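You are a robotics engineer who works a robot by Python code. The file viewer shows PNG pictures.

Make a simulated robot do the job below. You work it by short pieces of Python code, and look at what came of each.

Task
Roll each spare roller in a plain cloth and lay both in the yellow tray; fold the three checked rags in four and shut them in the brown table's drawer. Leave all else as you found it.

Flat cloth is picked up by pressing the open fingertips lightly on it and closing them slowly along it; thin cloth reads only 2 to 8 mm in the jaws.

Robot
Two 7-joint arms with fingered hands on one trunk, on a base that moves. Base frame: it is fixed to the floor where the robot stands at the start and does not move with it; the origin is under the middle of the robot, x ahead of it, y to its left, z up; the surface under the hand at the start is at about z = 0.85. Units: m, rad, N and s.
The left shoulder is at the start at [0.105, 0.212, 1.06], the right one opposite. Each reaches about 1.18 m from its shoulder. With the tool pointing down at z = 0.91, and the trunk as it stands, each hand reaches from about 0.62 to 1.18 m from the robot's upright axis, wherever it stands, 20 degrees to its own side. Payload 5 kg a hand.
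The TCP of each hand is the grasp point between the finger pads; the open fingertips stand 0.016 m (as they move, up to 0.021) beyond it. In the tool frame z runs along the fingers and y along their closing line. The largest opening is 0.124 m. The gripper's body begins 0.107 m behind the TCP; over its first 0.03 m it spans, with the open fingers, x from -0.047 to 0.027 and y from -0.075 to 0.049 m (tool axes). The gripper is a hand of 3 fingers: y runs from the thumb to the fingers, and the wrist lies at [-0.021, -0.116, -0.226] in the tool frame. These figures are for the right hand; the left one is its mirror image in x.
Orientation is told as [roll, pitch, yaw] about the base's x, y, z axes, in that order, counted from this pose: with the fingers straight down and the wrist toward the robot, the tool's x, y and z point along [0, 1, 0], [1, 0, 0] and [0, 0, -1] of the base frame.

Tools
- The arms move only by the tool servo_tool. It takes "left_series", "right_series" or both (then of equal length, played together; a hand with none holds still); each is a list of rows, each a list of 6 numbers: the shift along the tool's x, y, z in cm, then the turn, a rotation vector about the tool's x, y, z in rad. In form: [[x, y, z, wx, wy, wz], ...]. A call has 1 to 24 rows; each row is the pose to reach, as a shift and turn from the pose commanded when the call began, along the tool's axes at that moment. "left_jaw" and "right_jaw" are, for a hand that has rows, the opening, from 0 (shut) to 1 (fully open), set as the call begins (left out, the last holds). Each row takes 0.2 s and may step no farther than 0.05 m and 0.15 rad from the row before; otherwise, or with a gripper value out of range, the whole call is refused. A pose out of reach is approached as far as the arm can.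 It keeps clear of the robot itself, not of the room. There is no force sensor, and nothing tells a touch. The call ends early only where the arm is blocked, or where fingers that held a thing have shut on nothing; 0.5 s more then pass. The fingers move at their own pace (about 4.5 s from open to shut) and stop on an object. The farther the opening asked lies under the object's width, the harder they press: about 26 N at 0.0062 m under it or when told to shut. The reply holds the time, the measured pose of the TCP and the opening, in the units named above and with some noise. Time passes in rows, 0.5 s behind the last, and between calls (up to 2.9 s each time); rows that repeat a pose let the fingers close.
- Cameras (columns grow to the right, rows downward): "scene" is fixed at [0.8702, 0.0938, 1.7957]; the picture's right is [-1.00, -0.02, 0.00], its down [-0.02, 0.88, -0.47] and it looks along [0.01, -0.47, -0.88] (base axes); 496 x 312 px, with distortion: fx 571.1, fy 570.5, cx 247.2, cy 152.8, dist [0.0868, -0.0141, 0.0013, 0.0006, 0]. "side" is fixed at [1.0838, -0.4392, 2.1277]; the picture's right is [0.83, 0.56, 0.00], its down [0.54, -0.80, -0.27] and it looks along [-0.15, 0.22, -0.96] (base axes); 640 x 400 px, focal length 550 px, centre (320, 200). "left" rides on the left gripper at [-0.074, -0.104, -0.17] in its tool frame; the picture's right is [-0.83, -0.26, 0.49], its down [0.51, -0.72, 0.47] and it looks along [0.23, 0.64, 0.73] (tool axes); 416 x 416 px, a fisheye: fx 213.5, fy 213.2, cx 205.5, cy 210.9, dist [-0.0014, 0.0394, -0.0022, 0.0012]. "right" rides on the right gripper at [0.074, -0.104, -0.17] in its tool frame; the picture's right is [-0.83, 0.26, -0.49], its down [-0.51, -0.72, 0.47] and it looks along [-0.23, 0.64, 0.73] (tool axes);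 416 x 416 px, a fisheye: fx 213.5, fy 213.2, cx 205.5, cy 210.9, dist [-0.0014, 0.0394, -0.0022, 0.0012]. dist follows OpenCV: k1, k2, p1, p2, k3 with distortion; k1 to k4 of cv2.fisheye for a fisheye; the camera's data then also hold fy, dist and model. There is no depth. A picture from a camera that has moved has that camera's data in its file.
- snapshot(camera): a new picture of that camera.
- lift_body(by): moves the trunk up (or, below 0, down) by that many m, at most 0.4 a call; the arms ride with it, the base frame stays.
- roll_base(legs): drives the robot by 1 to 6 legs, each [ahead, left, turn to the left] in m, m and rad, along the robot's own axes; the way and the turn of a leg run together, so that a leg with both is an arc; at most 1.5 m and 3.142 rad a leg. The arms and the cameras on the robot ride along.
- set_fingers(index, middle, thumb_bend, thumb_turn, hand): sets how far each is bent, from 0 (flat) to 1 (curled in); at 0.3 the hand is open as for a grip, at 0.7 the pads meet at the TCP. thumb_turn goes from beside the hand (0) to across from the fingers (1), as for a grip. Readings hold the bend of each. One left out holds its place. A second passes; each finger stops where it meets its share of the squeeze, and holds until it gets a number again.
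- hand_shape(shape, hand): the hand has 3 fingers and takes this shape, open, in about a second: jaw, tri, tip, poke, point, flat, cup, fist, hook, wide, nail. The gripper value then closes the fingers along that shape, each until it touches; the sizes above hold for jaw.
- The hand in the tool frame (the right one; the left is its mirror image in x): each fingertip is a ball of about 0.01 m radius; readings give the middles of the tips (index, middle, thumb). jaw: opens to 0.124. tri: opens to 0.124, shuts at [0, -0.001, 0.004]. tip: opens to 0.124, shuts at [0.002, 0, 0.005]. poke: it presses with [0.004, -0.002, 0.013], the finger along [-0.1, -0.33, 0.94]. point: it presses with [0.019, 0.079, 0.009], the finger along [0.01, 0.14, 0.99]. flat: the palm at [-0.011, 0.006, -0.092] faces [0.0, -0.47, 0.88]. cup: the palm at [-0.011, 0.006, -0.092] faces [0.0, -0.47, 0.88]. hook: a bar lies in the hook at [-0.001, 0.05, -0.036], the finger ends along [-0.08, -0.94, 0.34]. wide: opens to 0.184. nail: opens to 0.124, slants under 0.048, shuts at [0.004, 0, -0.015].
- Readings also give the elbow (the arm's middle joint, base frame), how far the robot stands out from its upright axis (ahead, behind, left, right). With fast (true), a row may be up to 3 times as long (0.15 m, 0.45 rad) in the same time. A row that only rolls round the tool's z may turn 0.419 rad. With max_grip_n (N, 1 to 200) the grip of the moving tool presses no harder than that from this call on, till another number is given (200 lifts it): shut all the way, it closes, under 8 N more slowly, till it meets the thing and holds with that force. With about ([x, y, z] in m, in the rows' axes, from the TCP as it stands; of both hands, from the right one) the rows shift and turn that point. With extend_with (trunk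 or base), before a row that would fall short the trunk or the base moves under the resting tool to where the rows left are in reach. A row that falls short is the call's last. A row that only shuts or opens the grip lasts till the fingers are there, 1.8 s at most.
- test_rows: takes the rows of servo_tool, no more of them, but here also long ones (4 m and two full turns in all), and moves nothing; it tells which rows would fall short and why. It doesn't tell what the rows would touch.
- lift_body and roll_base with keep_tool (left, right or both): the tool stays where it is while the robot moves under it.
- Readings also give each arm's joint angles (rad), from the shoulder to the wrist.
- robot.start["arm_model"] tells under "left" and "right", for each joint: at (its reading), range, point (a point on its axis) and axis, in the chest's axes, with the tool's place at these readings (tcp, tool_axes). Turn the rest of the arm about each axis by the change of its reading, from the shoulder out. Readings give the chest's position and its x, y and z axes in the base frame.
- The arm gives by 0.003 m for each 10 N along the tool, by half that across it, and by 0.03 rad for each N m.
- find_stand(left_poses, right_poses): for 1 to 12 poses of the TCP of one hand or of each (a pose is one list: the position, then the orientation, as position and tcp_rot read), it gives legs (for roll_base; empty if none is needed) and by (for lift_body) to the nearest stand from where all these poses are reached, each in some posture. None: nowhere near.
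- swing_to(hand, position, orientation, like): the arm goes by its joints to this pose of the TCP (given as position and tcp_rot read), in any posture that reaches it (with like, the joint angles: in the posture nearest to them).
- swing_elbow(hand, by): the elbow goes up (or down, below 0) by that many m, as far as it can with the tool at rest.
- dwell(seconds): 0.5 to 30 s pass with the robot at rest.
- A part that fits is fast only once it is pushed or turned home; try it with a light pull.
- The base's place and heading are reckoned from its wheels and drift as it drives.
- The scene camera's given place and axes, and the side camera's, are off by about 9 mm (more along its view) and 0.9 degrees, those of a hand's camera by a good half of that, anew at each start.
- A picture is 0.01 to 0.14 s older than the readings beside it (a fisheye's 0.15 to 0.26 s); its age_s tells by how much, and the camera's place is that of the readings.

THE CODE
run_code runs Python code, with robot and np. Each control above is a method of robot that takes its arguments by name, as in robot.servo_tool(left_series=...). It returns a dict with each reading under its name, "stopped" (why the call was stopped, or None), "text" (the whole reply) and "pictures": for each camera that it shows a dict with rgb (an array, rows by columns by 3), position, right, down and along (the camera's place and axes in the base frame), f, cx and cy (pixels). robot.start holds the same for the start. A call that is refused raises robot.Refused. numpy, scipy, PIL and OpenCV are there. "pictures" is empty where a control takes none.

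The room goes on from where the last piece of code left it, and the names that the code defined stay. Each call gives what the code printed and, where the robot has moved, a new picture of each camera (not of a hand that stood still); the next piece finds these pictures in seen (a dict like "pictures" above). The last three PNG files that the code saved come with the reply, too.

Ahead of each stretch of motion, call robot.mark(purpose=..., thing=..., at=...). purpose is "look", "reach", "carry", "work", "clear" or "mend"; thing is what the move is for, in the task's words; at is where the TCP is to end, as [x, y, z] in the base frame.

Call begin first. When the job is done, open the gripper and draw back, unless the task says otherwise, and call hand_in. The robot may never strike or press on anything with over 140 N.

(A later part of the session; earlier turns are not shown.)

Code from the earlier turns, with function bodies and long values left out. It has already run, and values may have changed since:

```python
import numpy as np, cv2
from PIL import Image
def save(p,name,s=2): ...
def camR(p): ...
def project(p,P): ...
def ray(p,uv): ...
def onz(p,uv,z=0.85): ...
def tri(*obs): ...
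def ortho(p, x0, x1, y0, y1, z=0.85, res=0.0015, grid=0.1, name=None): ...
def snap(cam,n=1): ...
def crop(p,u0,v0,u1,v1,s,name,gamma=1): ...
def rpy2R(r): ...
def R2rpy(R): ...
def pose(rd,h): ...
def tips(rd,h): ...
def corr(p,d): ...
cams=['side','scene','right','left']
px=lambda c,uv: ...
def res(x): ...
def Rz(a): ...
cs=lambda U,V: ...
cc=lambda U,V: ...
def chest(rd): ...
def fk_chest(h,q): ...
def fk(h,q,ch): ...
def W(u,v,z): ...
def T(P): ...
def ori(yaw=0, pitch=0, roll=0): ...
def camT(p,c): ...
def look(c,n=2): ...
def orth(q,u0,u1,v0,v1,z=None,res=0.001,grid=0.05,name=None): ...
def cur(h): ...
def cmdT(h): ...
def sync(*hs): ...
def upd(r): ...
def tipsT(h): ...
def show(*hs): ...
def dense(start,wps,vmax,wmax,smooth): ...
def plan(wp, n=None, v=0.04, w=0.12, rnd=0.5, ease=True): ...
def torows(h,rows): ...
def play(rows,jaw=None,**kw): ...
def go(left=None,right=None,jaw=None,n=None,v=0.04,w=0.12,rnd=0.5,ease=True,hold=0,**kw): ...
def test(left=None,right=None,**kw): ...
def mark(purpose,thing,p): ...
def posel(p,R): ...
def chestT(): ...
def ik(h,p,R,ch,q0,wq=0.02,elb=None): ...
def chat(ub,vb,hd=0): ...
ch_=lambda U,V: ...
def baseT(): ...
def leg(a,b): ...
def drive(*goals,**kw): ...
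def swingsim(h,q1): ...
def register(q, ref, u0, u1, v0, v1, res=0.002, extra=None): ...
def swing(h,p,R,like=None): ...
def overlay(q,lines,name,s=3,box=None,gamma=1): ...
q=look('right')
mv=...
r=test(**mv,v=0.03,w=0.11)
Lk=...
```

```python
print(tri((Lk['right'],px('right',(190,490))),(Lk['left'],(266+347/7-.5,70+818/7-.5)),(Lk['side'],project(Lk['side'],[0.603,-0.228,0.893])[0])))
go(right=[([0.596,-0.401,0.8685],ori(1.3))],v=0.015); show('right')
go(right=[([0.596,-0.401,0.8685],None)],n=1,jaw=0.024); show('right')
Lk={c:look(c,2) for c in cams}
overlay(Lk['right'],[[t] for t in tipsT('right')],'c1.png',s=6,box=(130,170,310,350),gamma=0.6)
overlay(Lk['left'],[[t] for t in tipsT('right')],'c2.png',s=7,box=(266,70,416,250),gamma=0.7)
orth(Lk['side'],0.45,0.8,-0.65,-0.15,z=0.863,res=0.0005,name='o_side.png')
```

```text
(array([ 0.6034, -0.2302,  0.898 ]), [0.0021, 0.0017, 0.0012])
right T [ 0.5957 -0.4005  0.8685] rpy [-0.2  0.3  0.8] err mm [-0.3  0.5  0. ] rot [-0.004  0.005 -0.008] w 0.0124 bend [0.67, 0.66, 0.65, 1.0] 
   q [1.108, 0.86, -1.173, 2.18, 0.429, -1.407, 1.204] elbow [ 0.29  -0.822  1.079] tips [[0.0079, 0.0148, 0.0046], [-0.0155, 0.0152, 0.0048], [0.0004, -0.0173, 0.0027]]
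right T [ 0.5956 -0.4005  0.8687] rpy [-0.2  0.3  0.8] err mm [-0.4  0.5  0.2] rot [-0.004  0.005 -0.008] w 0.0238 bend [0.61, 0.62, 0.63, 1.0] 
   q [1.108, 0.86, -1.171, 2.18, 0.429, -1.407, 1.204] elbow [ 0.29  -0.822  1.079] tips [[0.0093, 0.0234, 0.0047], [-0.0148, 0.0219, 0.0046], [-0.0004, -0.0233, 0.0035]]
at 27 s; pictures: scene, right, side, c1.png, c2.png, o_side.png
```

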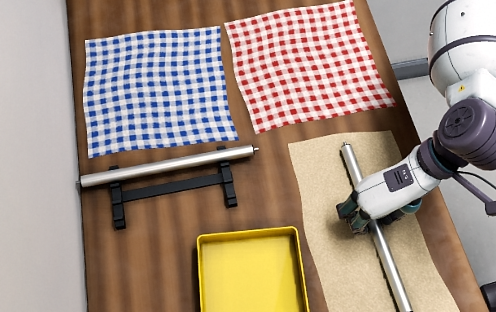

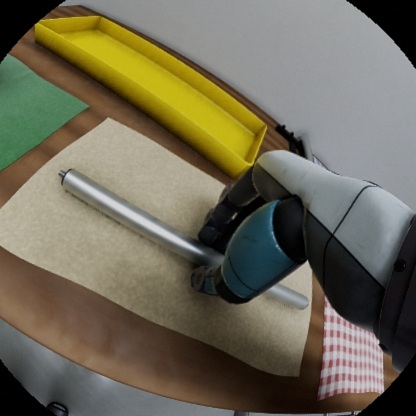

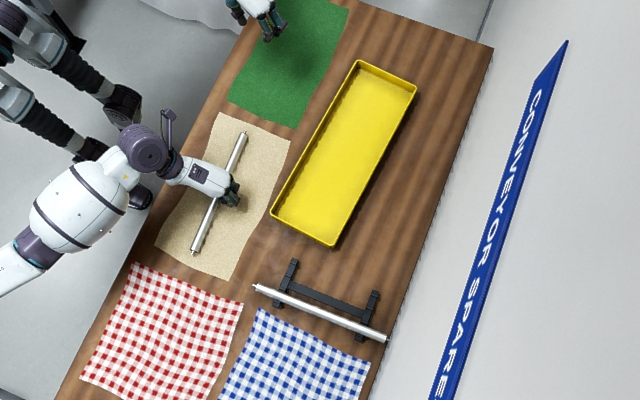

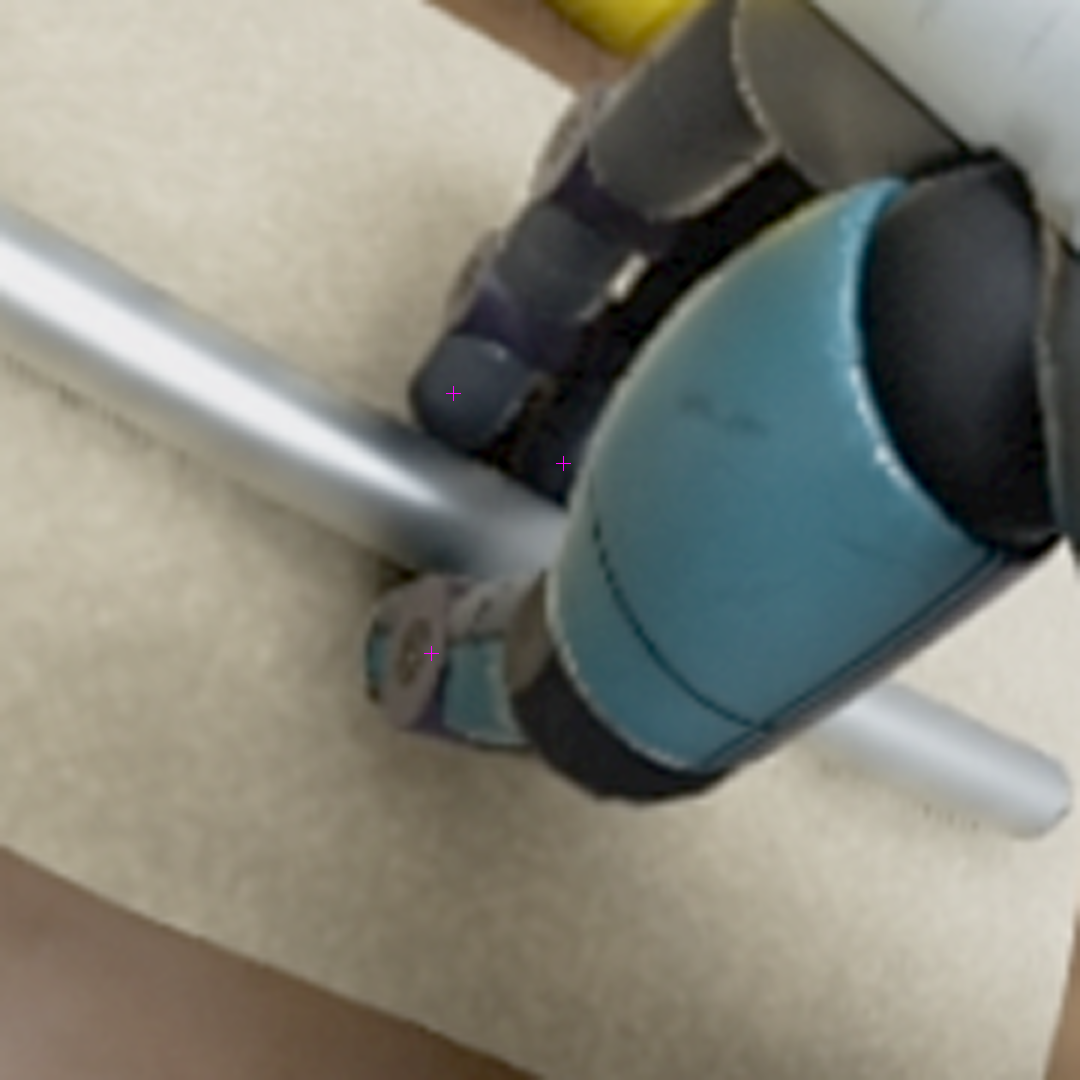

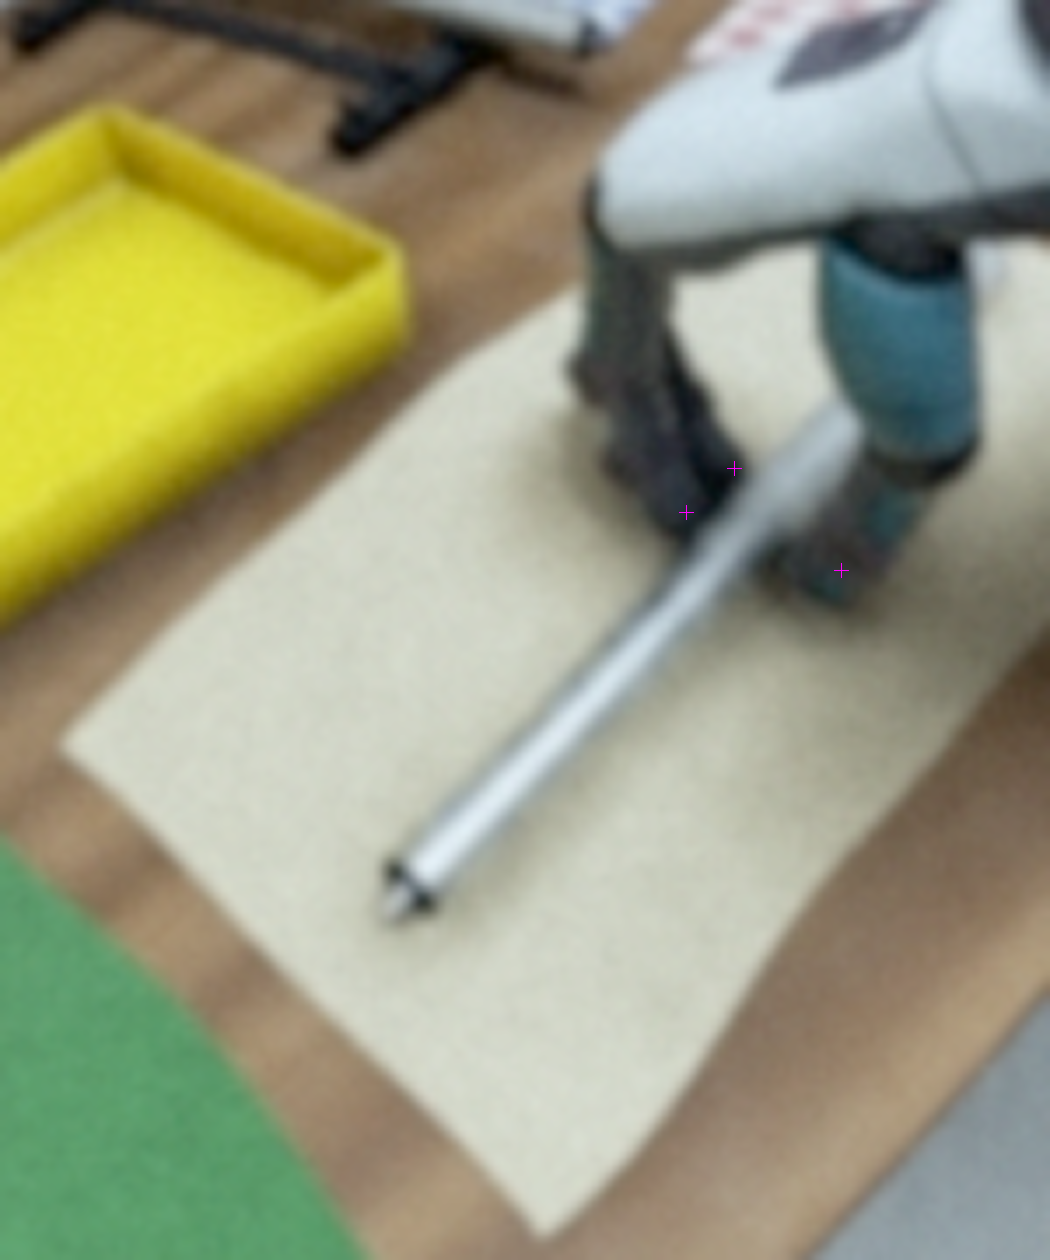

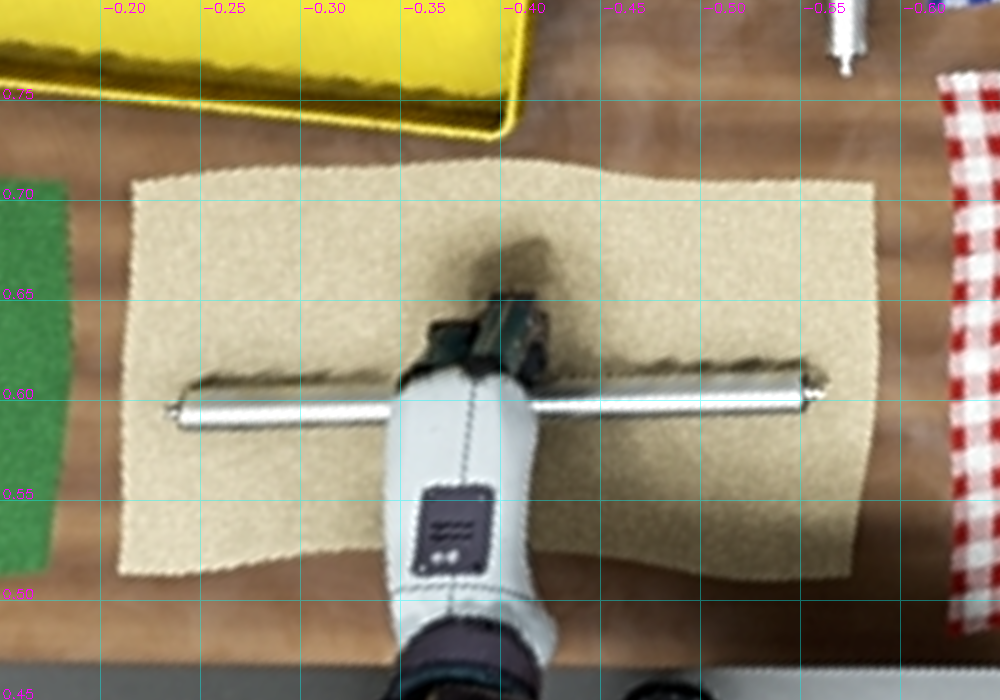

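```python
mark('reach','plain beige cloth',[0.54,-0.503,0.867])
mv=dict(right=[([0.596,-0.401,0.90],ori(1.3)),([0.56,-0.48,0.91],ori(7,1)),([0.538,-0.503,0.885],ori(8,1))],
        left=[([0.555,-0.09,1.0],ori(-10)),([0.545,-0.24,0.93],ori(-9,1)),([0.540,-0.293,0.885],ori(-8,1))])
r=test(**mv,v=0.025)
if 'fall short' not in r['text']:
    go(**mv,v=0.025,jaw={'left':0.027,'right':0.027}); show()
    Lk={c:look(c,2) for c in cams}
    ims=[orth(Lk[c],0.45,0.75,-0.65,-0.15,res=0.0005) for c in ('side','left','right')]
    for i,im in enumerate(ims): Image.fromarray(im).save('o%d.png'%i)
```

```text
13 rows: every row is in reach
left fingertips at the last pose, as now bent (base frame): [[0.626, -0.177, 0.881], [0.623, -0.155, 0.881], [0.555, -0.174, 0.88]]
right fingertips at the last pose, as now bent (base frame): [[0.65, -0.362, 0.881], [0.657, -0.385, 0.881], [0.609, -0.386, 0.881]]
left T [ 0.5397 -0.2922  0.8849] rpy [ 0.  -0.9 -7.9] err mm [-0.3  0.8 -0.1] rot [0.    0.001 0.002] w 0.0265 bend [0.62, 0.61, 0.62, 1.0] 
   q [0.967, 0.517, -1.091, 2.225, 0.236, -1.663, 1.079] elbow [0.313 0.151 0.971] tips [[-0.0078, 0.0232, 0.0054], [0.015, 0.0237, 0.0047], [0.0, -0.0244, 0.0038]]
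right T [ 0.5372 -0.5025  0.8856] rpy [ 0.  -0.9  8. ] err mm [-0.8  0.5  0.6] rot [-0.     0.001 -0.   ] w 0.0257 bend [0.61, 0.61, 0.62, 1.0] 
   q [1.03, 1.192, -1.131, 2.33, 0.497, -1.136, 1.101] elbow [ 0.189 -0.914  1.161] tips [[0.0093, 0.0234, 0.0047], [-0.0155, 0.0235, 0.005], [0.0004, -0.0232, 0.005]]
at 30 s; pictures: scene, right, left, side, o0.png, o1.png, o2.png
```

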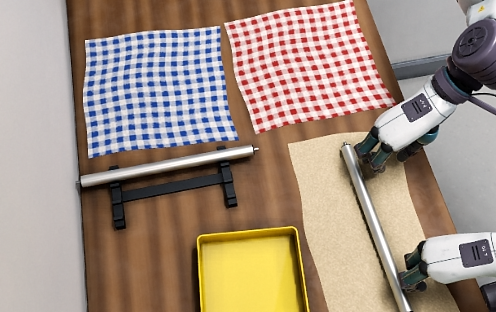

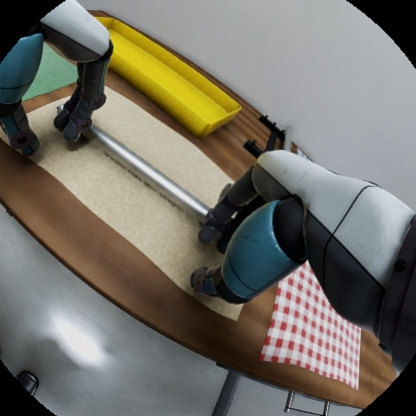

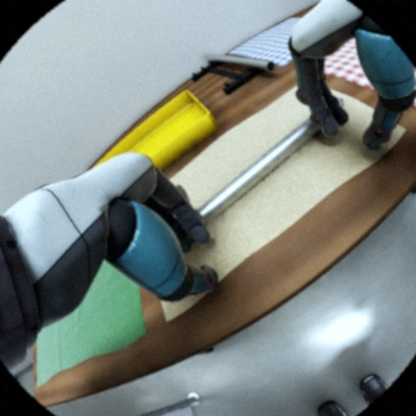

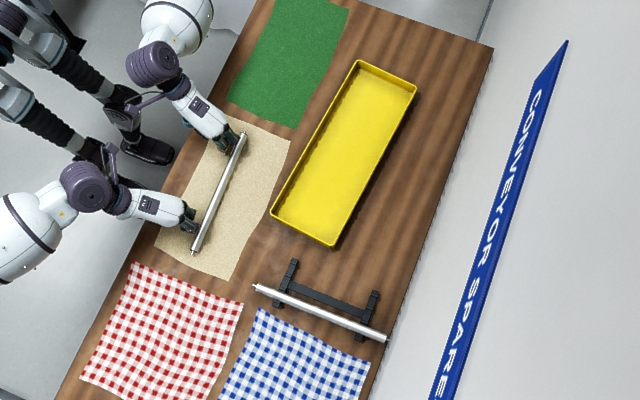

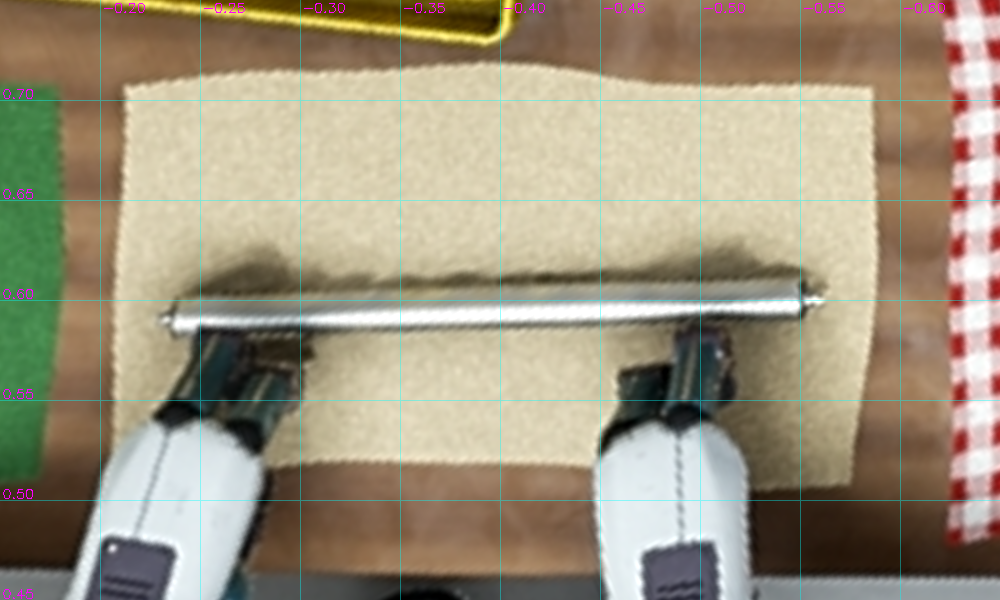

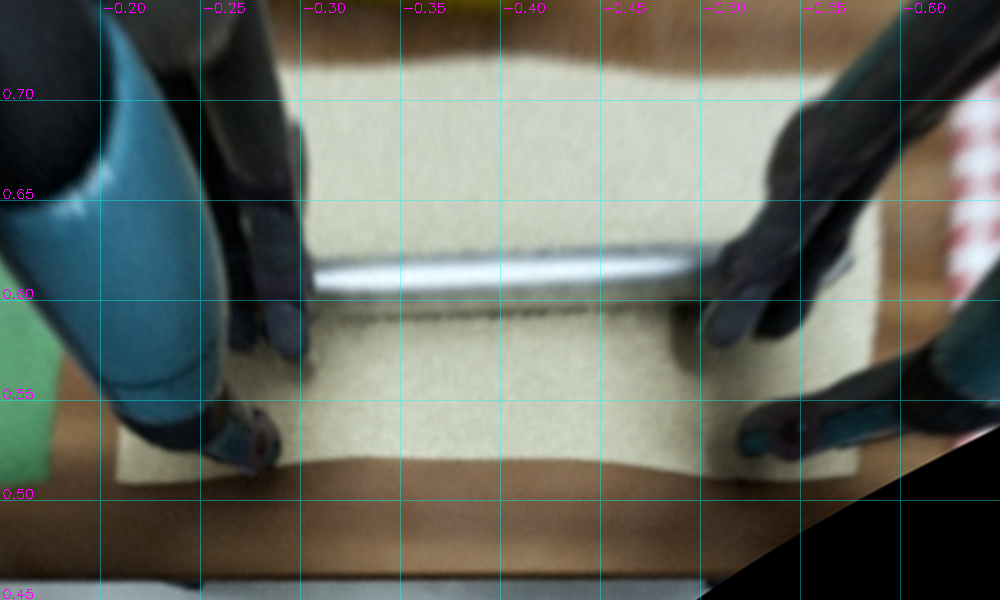

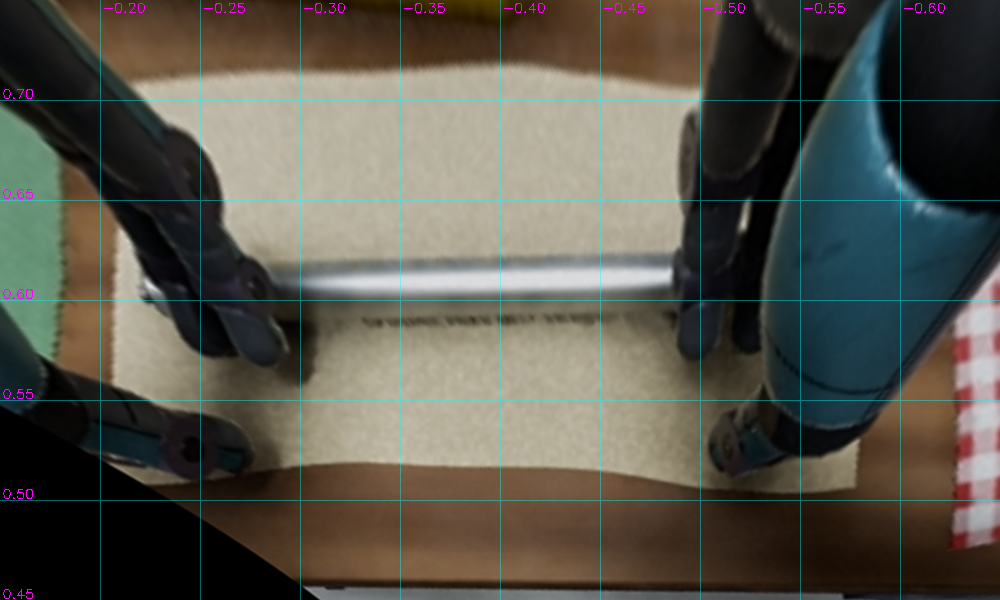

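```python
go(left=[([0.545,-0.293,0.867],None)],right=[([0.537,-0.503,0.8665],None)],n=4); show()
def pair(name,s=5,gamma=0.7,box=(110,170,310,340)):
    ims=[]
    for c in('left','right'):
        q=look(c,2); u0,v0,u1,v1=box
        if c=='left': u0,u1=411-u1,411-u0
        im=(255*(q['rgb'][v0:v1,u0:u1]/255.)**gamma).astype(np.uint8); ims.append(cv2.resize(im,None,fx=s,fy=s,interpolation=cv2.INTER_CUBIC))
    Image.fromarray(np.hstack(ims)).save(name)
def cross(name,s=4,gamma=0.7):
    a=look('left',2)['rgb'][40:220,236:416]; b=look('right',2)['rgb'][40:220,0:180]
    im=(255*(np.hstack([b,a])/255.)**gamma).astype(np.uint8); Image.fromarray(cv2.resize(im,None,fx=s,fy=s,interpolation=cv2.INTER_CUBIC)).save(name)
pair('c1.png',s=4); cross('c2.png')
```

```text
left T [ 0.5442 -0.2924  0.8699] rpy [-0.1 -0.8 -7.9] err mm [-0.8  0.6  2.9] rot [-0.002  0.004  0.002] w 0.0268 bend [0.62, 0.61, 0.61, 1.0] 
   q [0.953, 0.517, -1.096, 2.196, 0.222, -1.628, 1.075] elbow [0.306 0.151 0.967] tips [[-0.0078, 0.0232, 0.0054], [0.0158, 0.0222, 0.0046], [0.0004, -0.0245, 0.0042]]
right T [ 0.5358 -0.5019  0.8686] rpy [-0.  -0.8  8. ] err mm [-1.2  1.1  2.1] rot [-0.     0.003 -0.   ] w 0.0263 bend [0.61, 0.61, 0.62, 1.0] 
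   q [1.002, 1.182, -1.138, 2.309, 0.466, -1.117, 1.108] elbow [ 0.188 -0.911  1.154] tips [[0.0093, 0.0234, 0.0047], [-0.0155, 0.0235, 0.005], [0.0004, -0.0232, 0.005]]
at 33 s; pictures: scene, right, left, side, c1.png, c2.png
```

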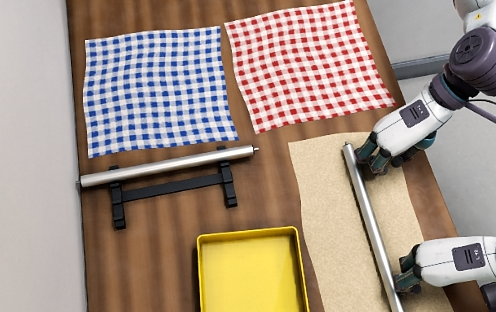

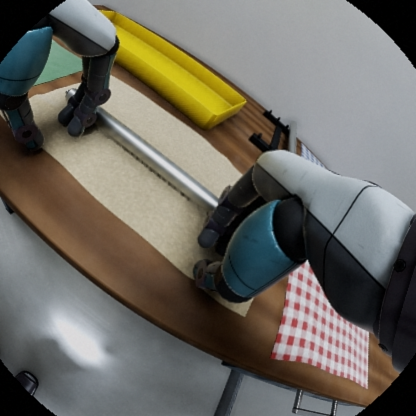

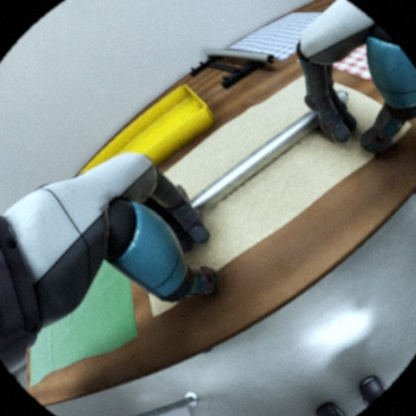

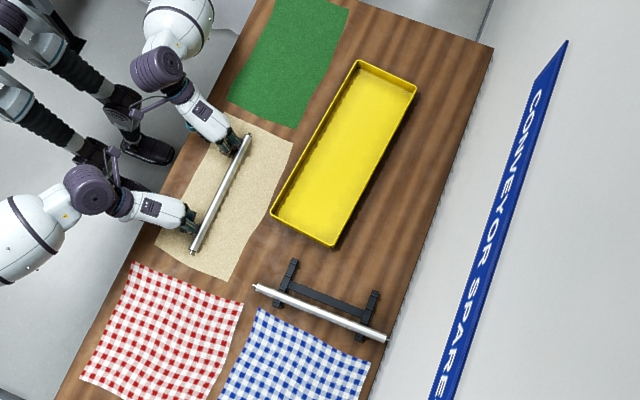

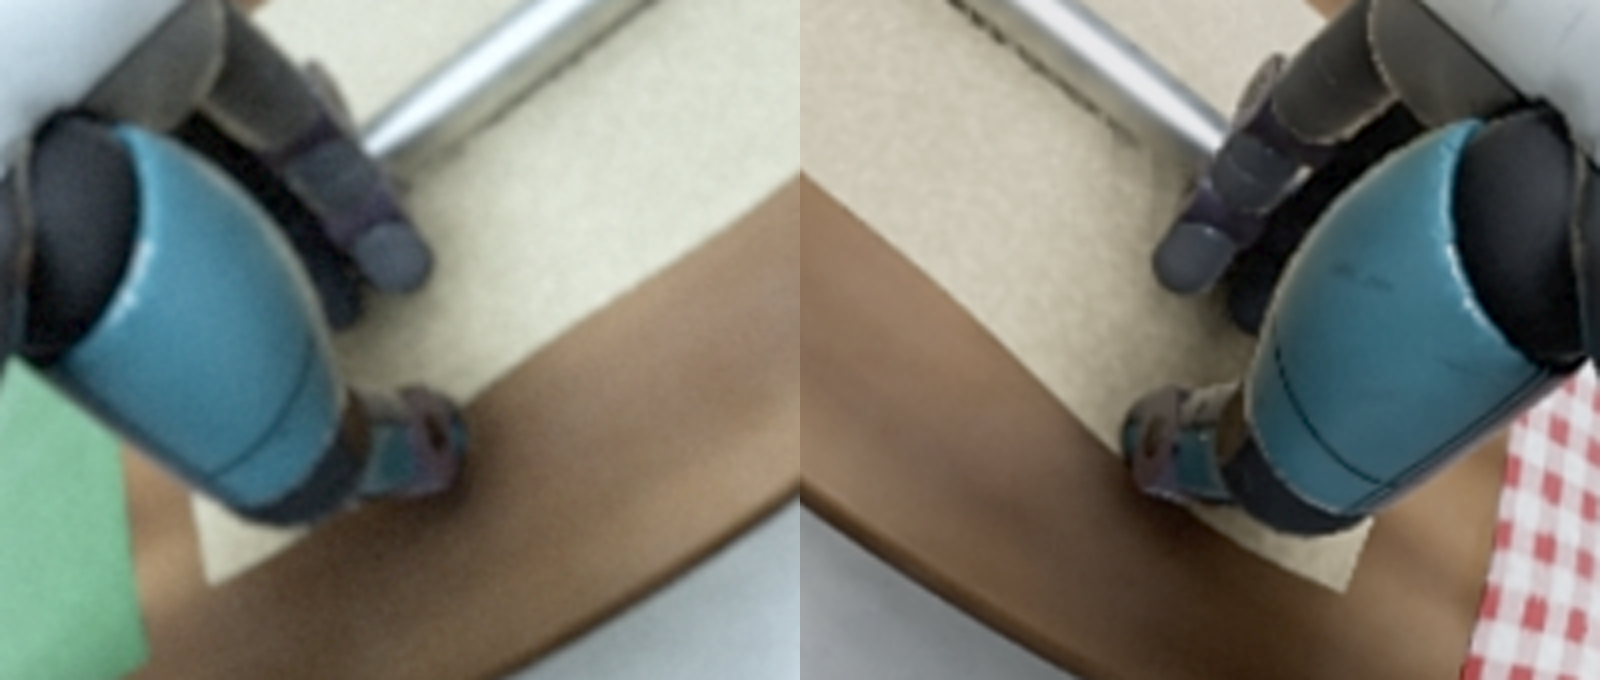

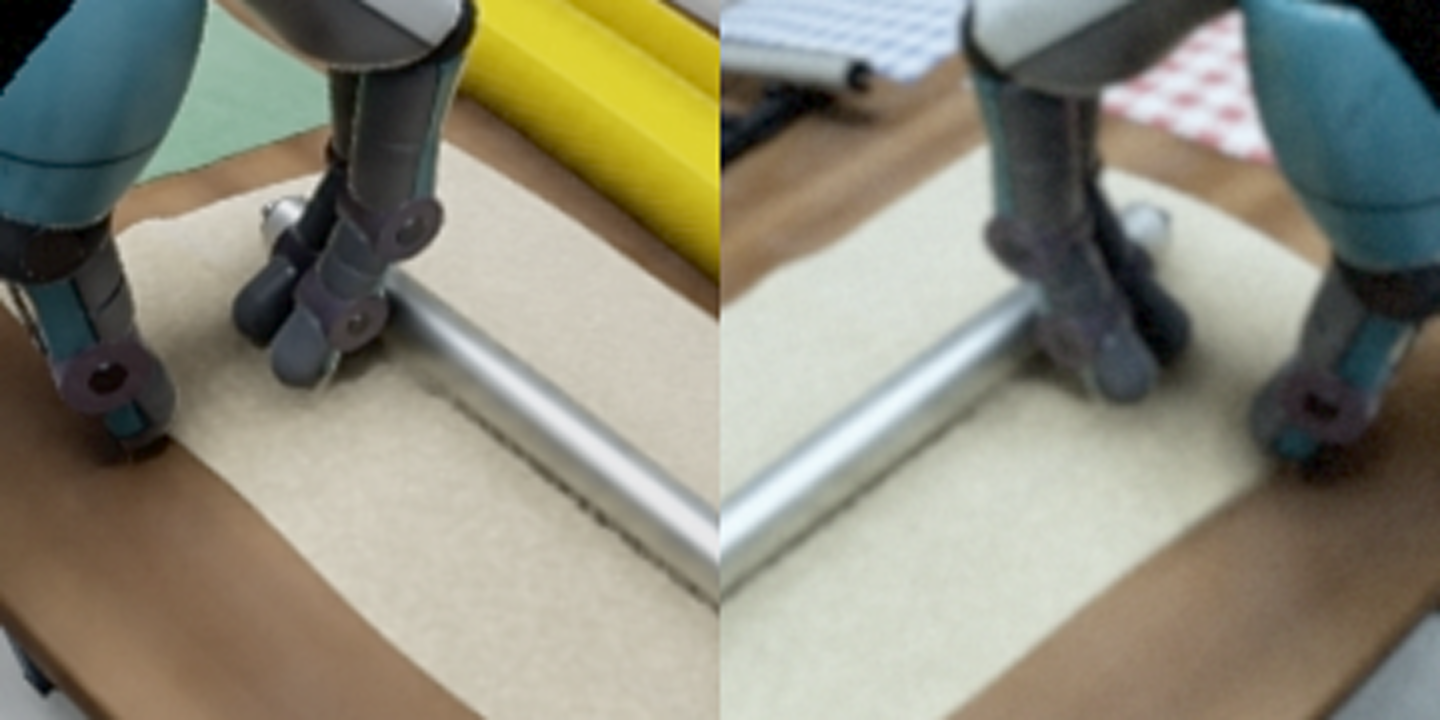

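```python
mark('work','plain beige cloth',[0.546,-0.502,0.867])
go(left=[([0.554,-0.294,0.868],None)],right=[([0.546,-0.502,0.867],None)],n=4,ease=False,hold=2,jaw=0.0); show()
pair('c1.png',s=4); cross('c2.png')
```

```text
left T [ 0.5535 -0.2935  0.8702] rpy [ 0.  -0.8 -7.9] err mm [-0.5  0.5  2.2] rot [0.    0.003 0.002] w 0.0 bend [0.7, 0.72, 0.7, 1.0] 
   q [0.96, 0.511, -1.089, 2.178, 0.23, -1.62, 1.065] elbow [0.31  0.149 0.968] tips [[-0.0095, 0.0027, 0.0047], [0.0158, -0.0002, 0.0032], [0.0013, -0.0072, 0.0042]]
right T [ 0.5449 -0.5011  0.8681] rpy [ 0.  -0.9  8. ] err mm [-1.1  0.9  1.1] rot [-0.     0.001 -0.   ] w 0.0 bend [0.7, 0.72, 0.7, 1.0] 
   q [1.011, 1.169, -1.134, 2.292, 0.475, -1.117, 1.096] elbow [ 0.193 -0.908  1.15 ] tips [[0.0097, 0.0036, 0.005], [-0.0152, 0.0009, 0.0043], [-0.0015, -0.0041, 0.0029]]
at 35 s; pictures: scene, right, left, side, c1.png, c2.png
```

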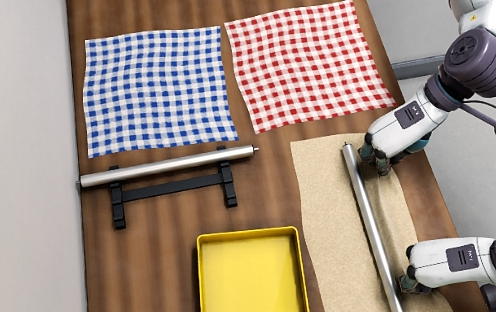

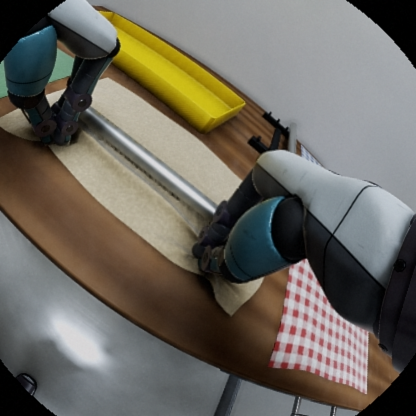

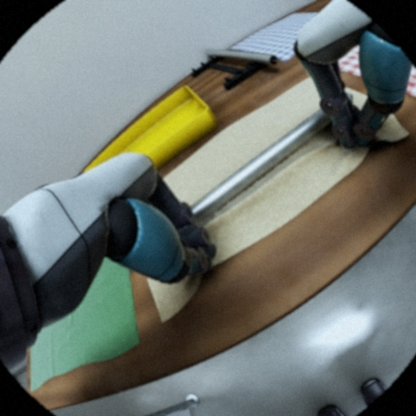

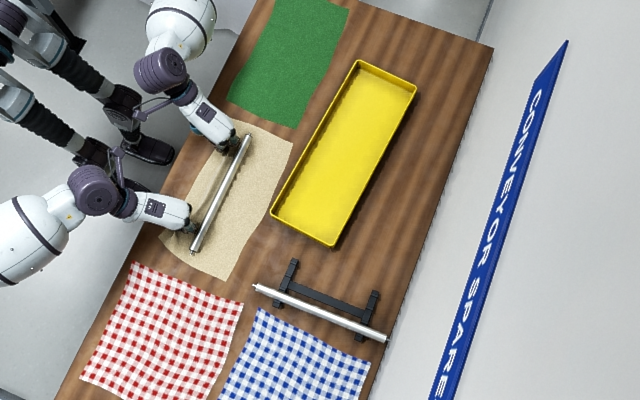

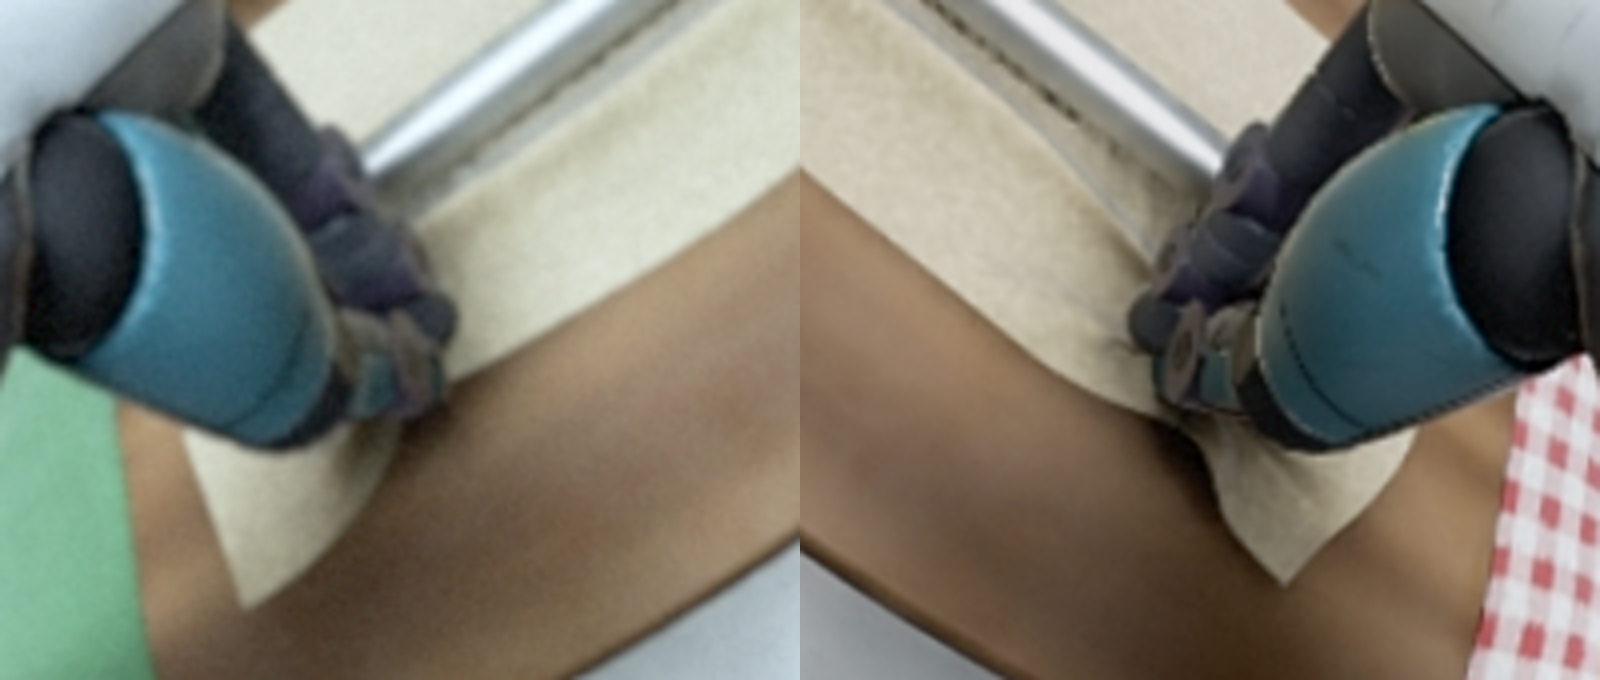

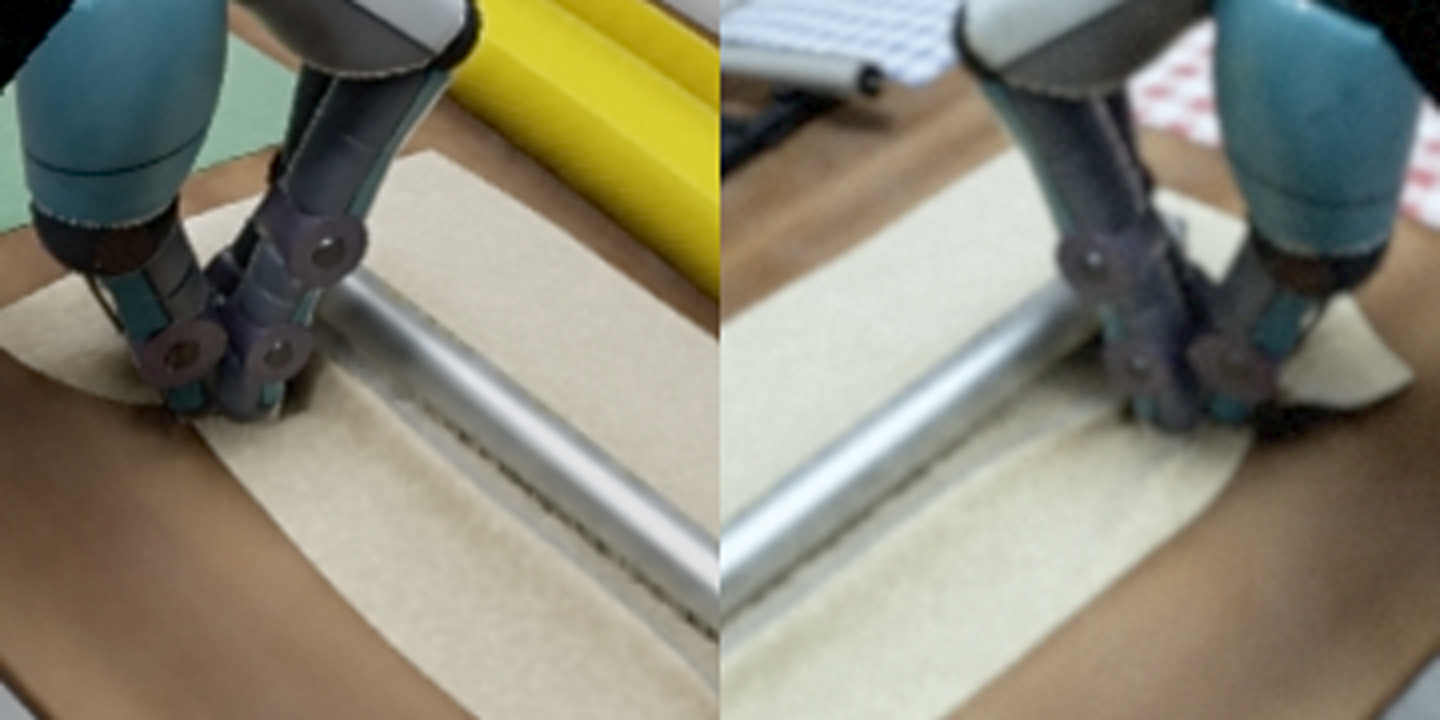

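```python
mark('work','plain beige cloth',[0.64,-0.502,0.885])
go(left=[([0.558,-0.294,0.882],None),([0.572,-0.294,0.896],None)],right=[([0.552,-0.502,0.882],None),([0.570,-0.502,0.896],None)],n=5); show()
pair('c1.png',s=4); cross('c2.png')
```

```text
left T [ 0.572  -0.2939  0.8955] rpy [ 0.  -0.9 -7.9] err mm [ 0.   0.1 -0.5] rot [0.    0.001 0.002] w 0.0 bend [0.7, 0.71, 0.7, 1.0] 
   q [1.009, 0.499, -1.065, 2.168, 0.278, -1.644, 1.049] elbow [0.329 0.145 0.98 ] tips [[-0.008, 0.0056, 0.0057], [0.0162, 0.0045, 0.0056], [0.0011, -0.0067, 0.0035]]
right T [ 0.5695 -0.5011  0.8962] rpy [ 0.  -0.9  8. ] err mm [-0.5  0.9  0.2] rot [-0.     0.001 -0.   ] w 0.0 bend [0.7, 0.71, 0.7, 1.0] 
   q [1.086, 1.155, -1.126, 2.271, 0.559, -1.143, 1.054] elbow [ 0.209 -0.905  1.158] tips [[0.008, 0.0055, 0.005], [-0.0154, 0.0037, 0.0044], [-0.0016, -0.0054, 0.0031]]
at 37 s; pictures: scene, right, left, side, c1.png, c2.png
```

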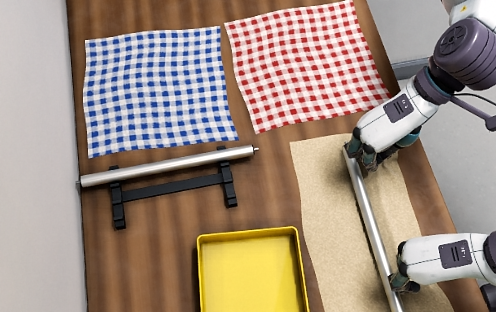

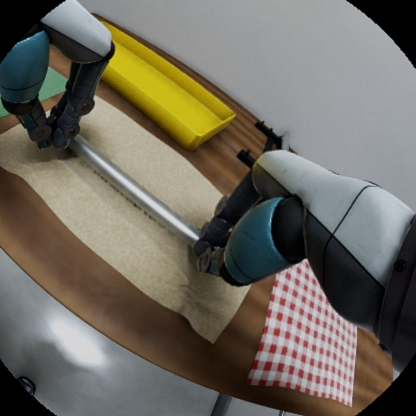

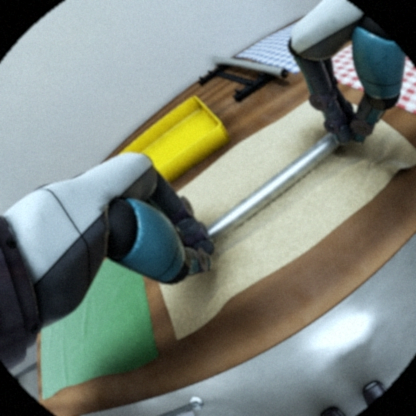

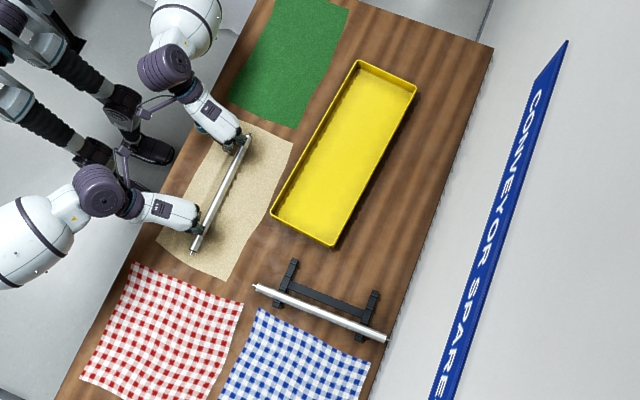

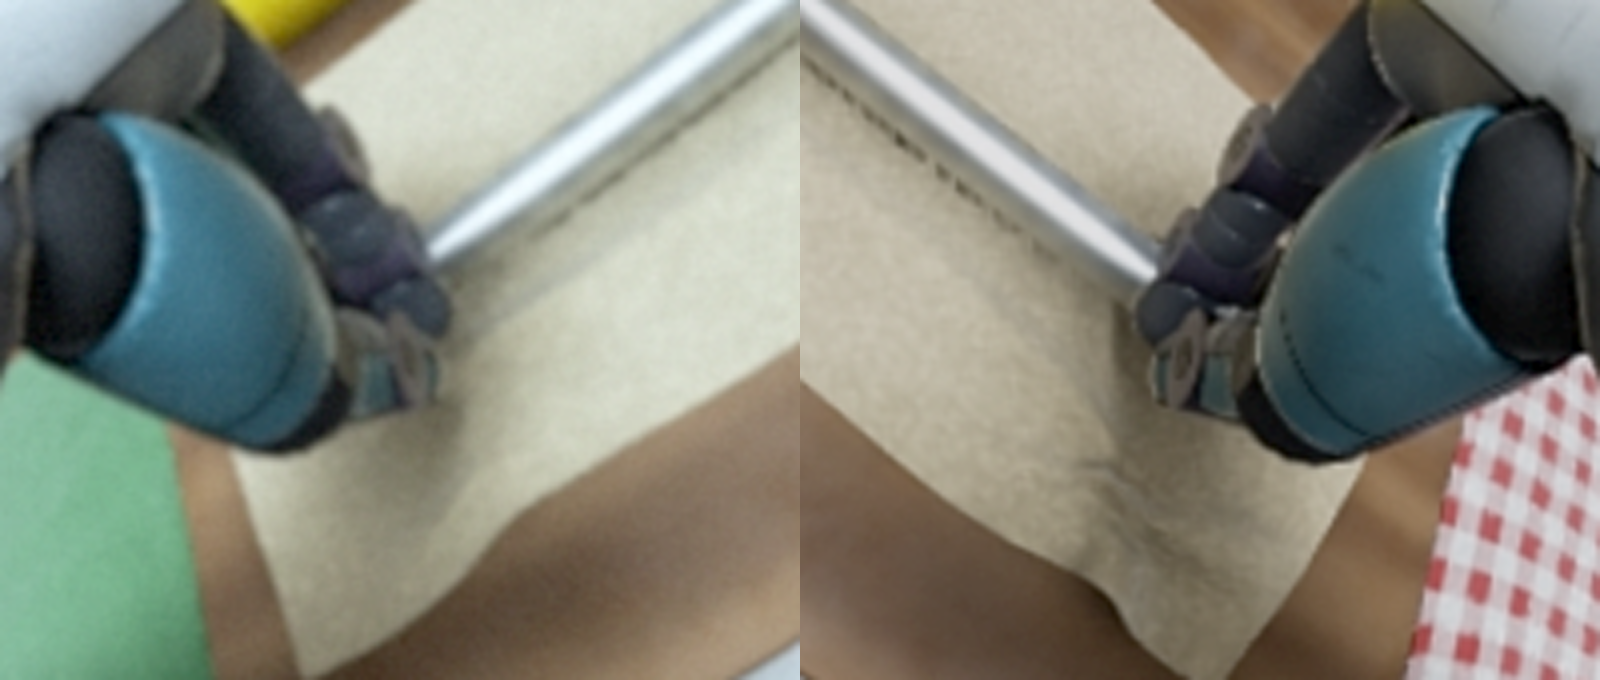

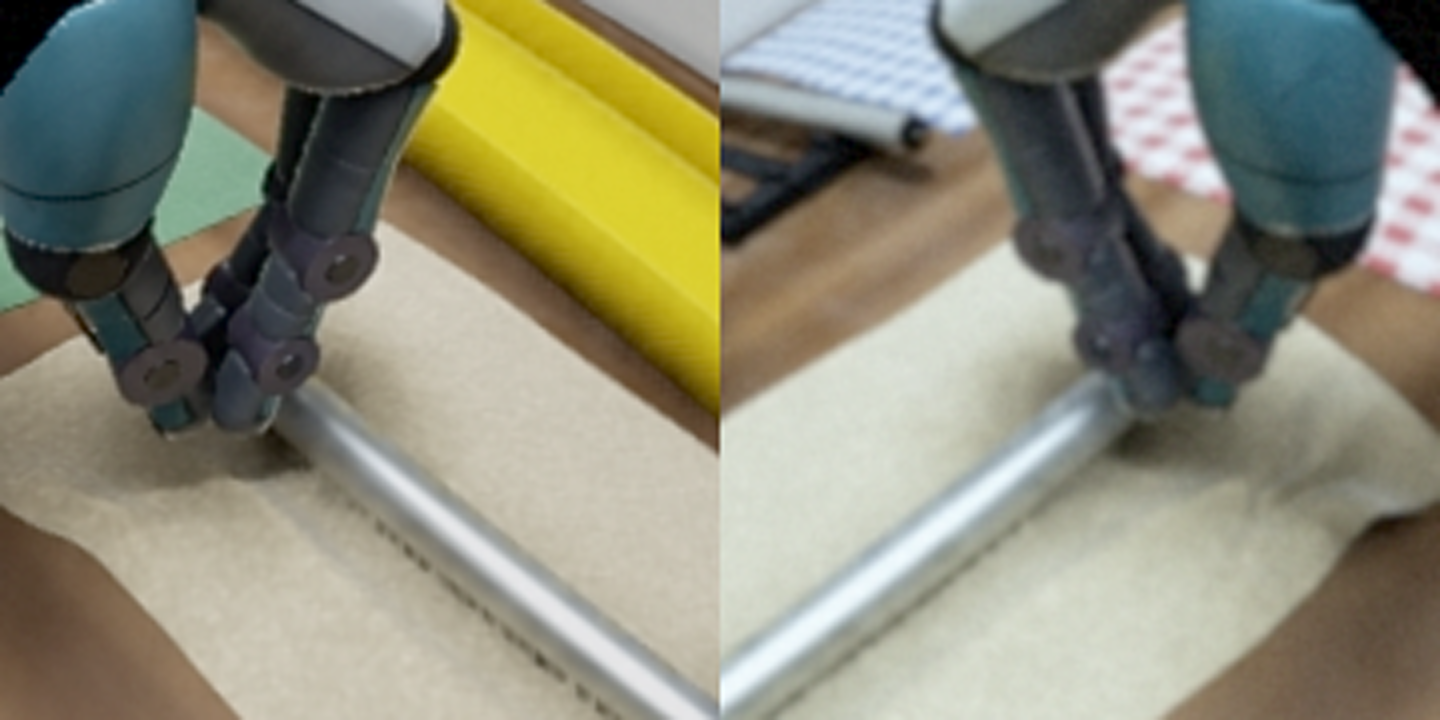

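```python
def maps(u0,u1,v0,v1,cs=('side','left','right'),res=0.0005,z=None,grid=0.05):
    global Lk
    Lk={c:look(c,2) for c in cams}
    for i,c in enumerate(cs): orth(Lk[c],u0,u1,v0,v1,z=z,res=res,grid=grid,name='o%d.png'%i)
maps(0.45,0.75,-0.65,-0.15)
```

```text
at 37 s; pictures: o0.png, o1.png, o2.png
```

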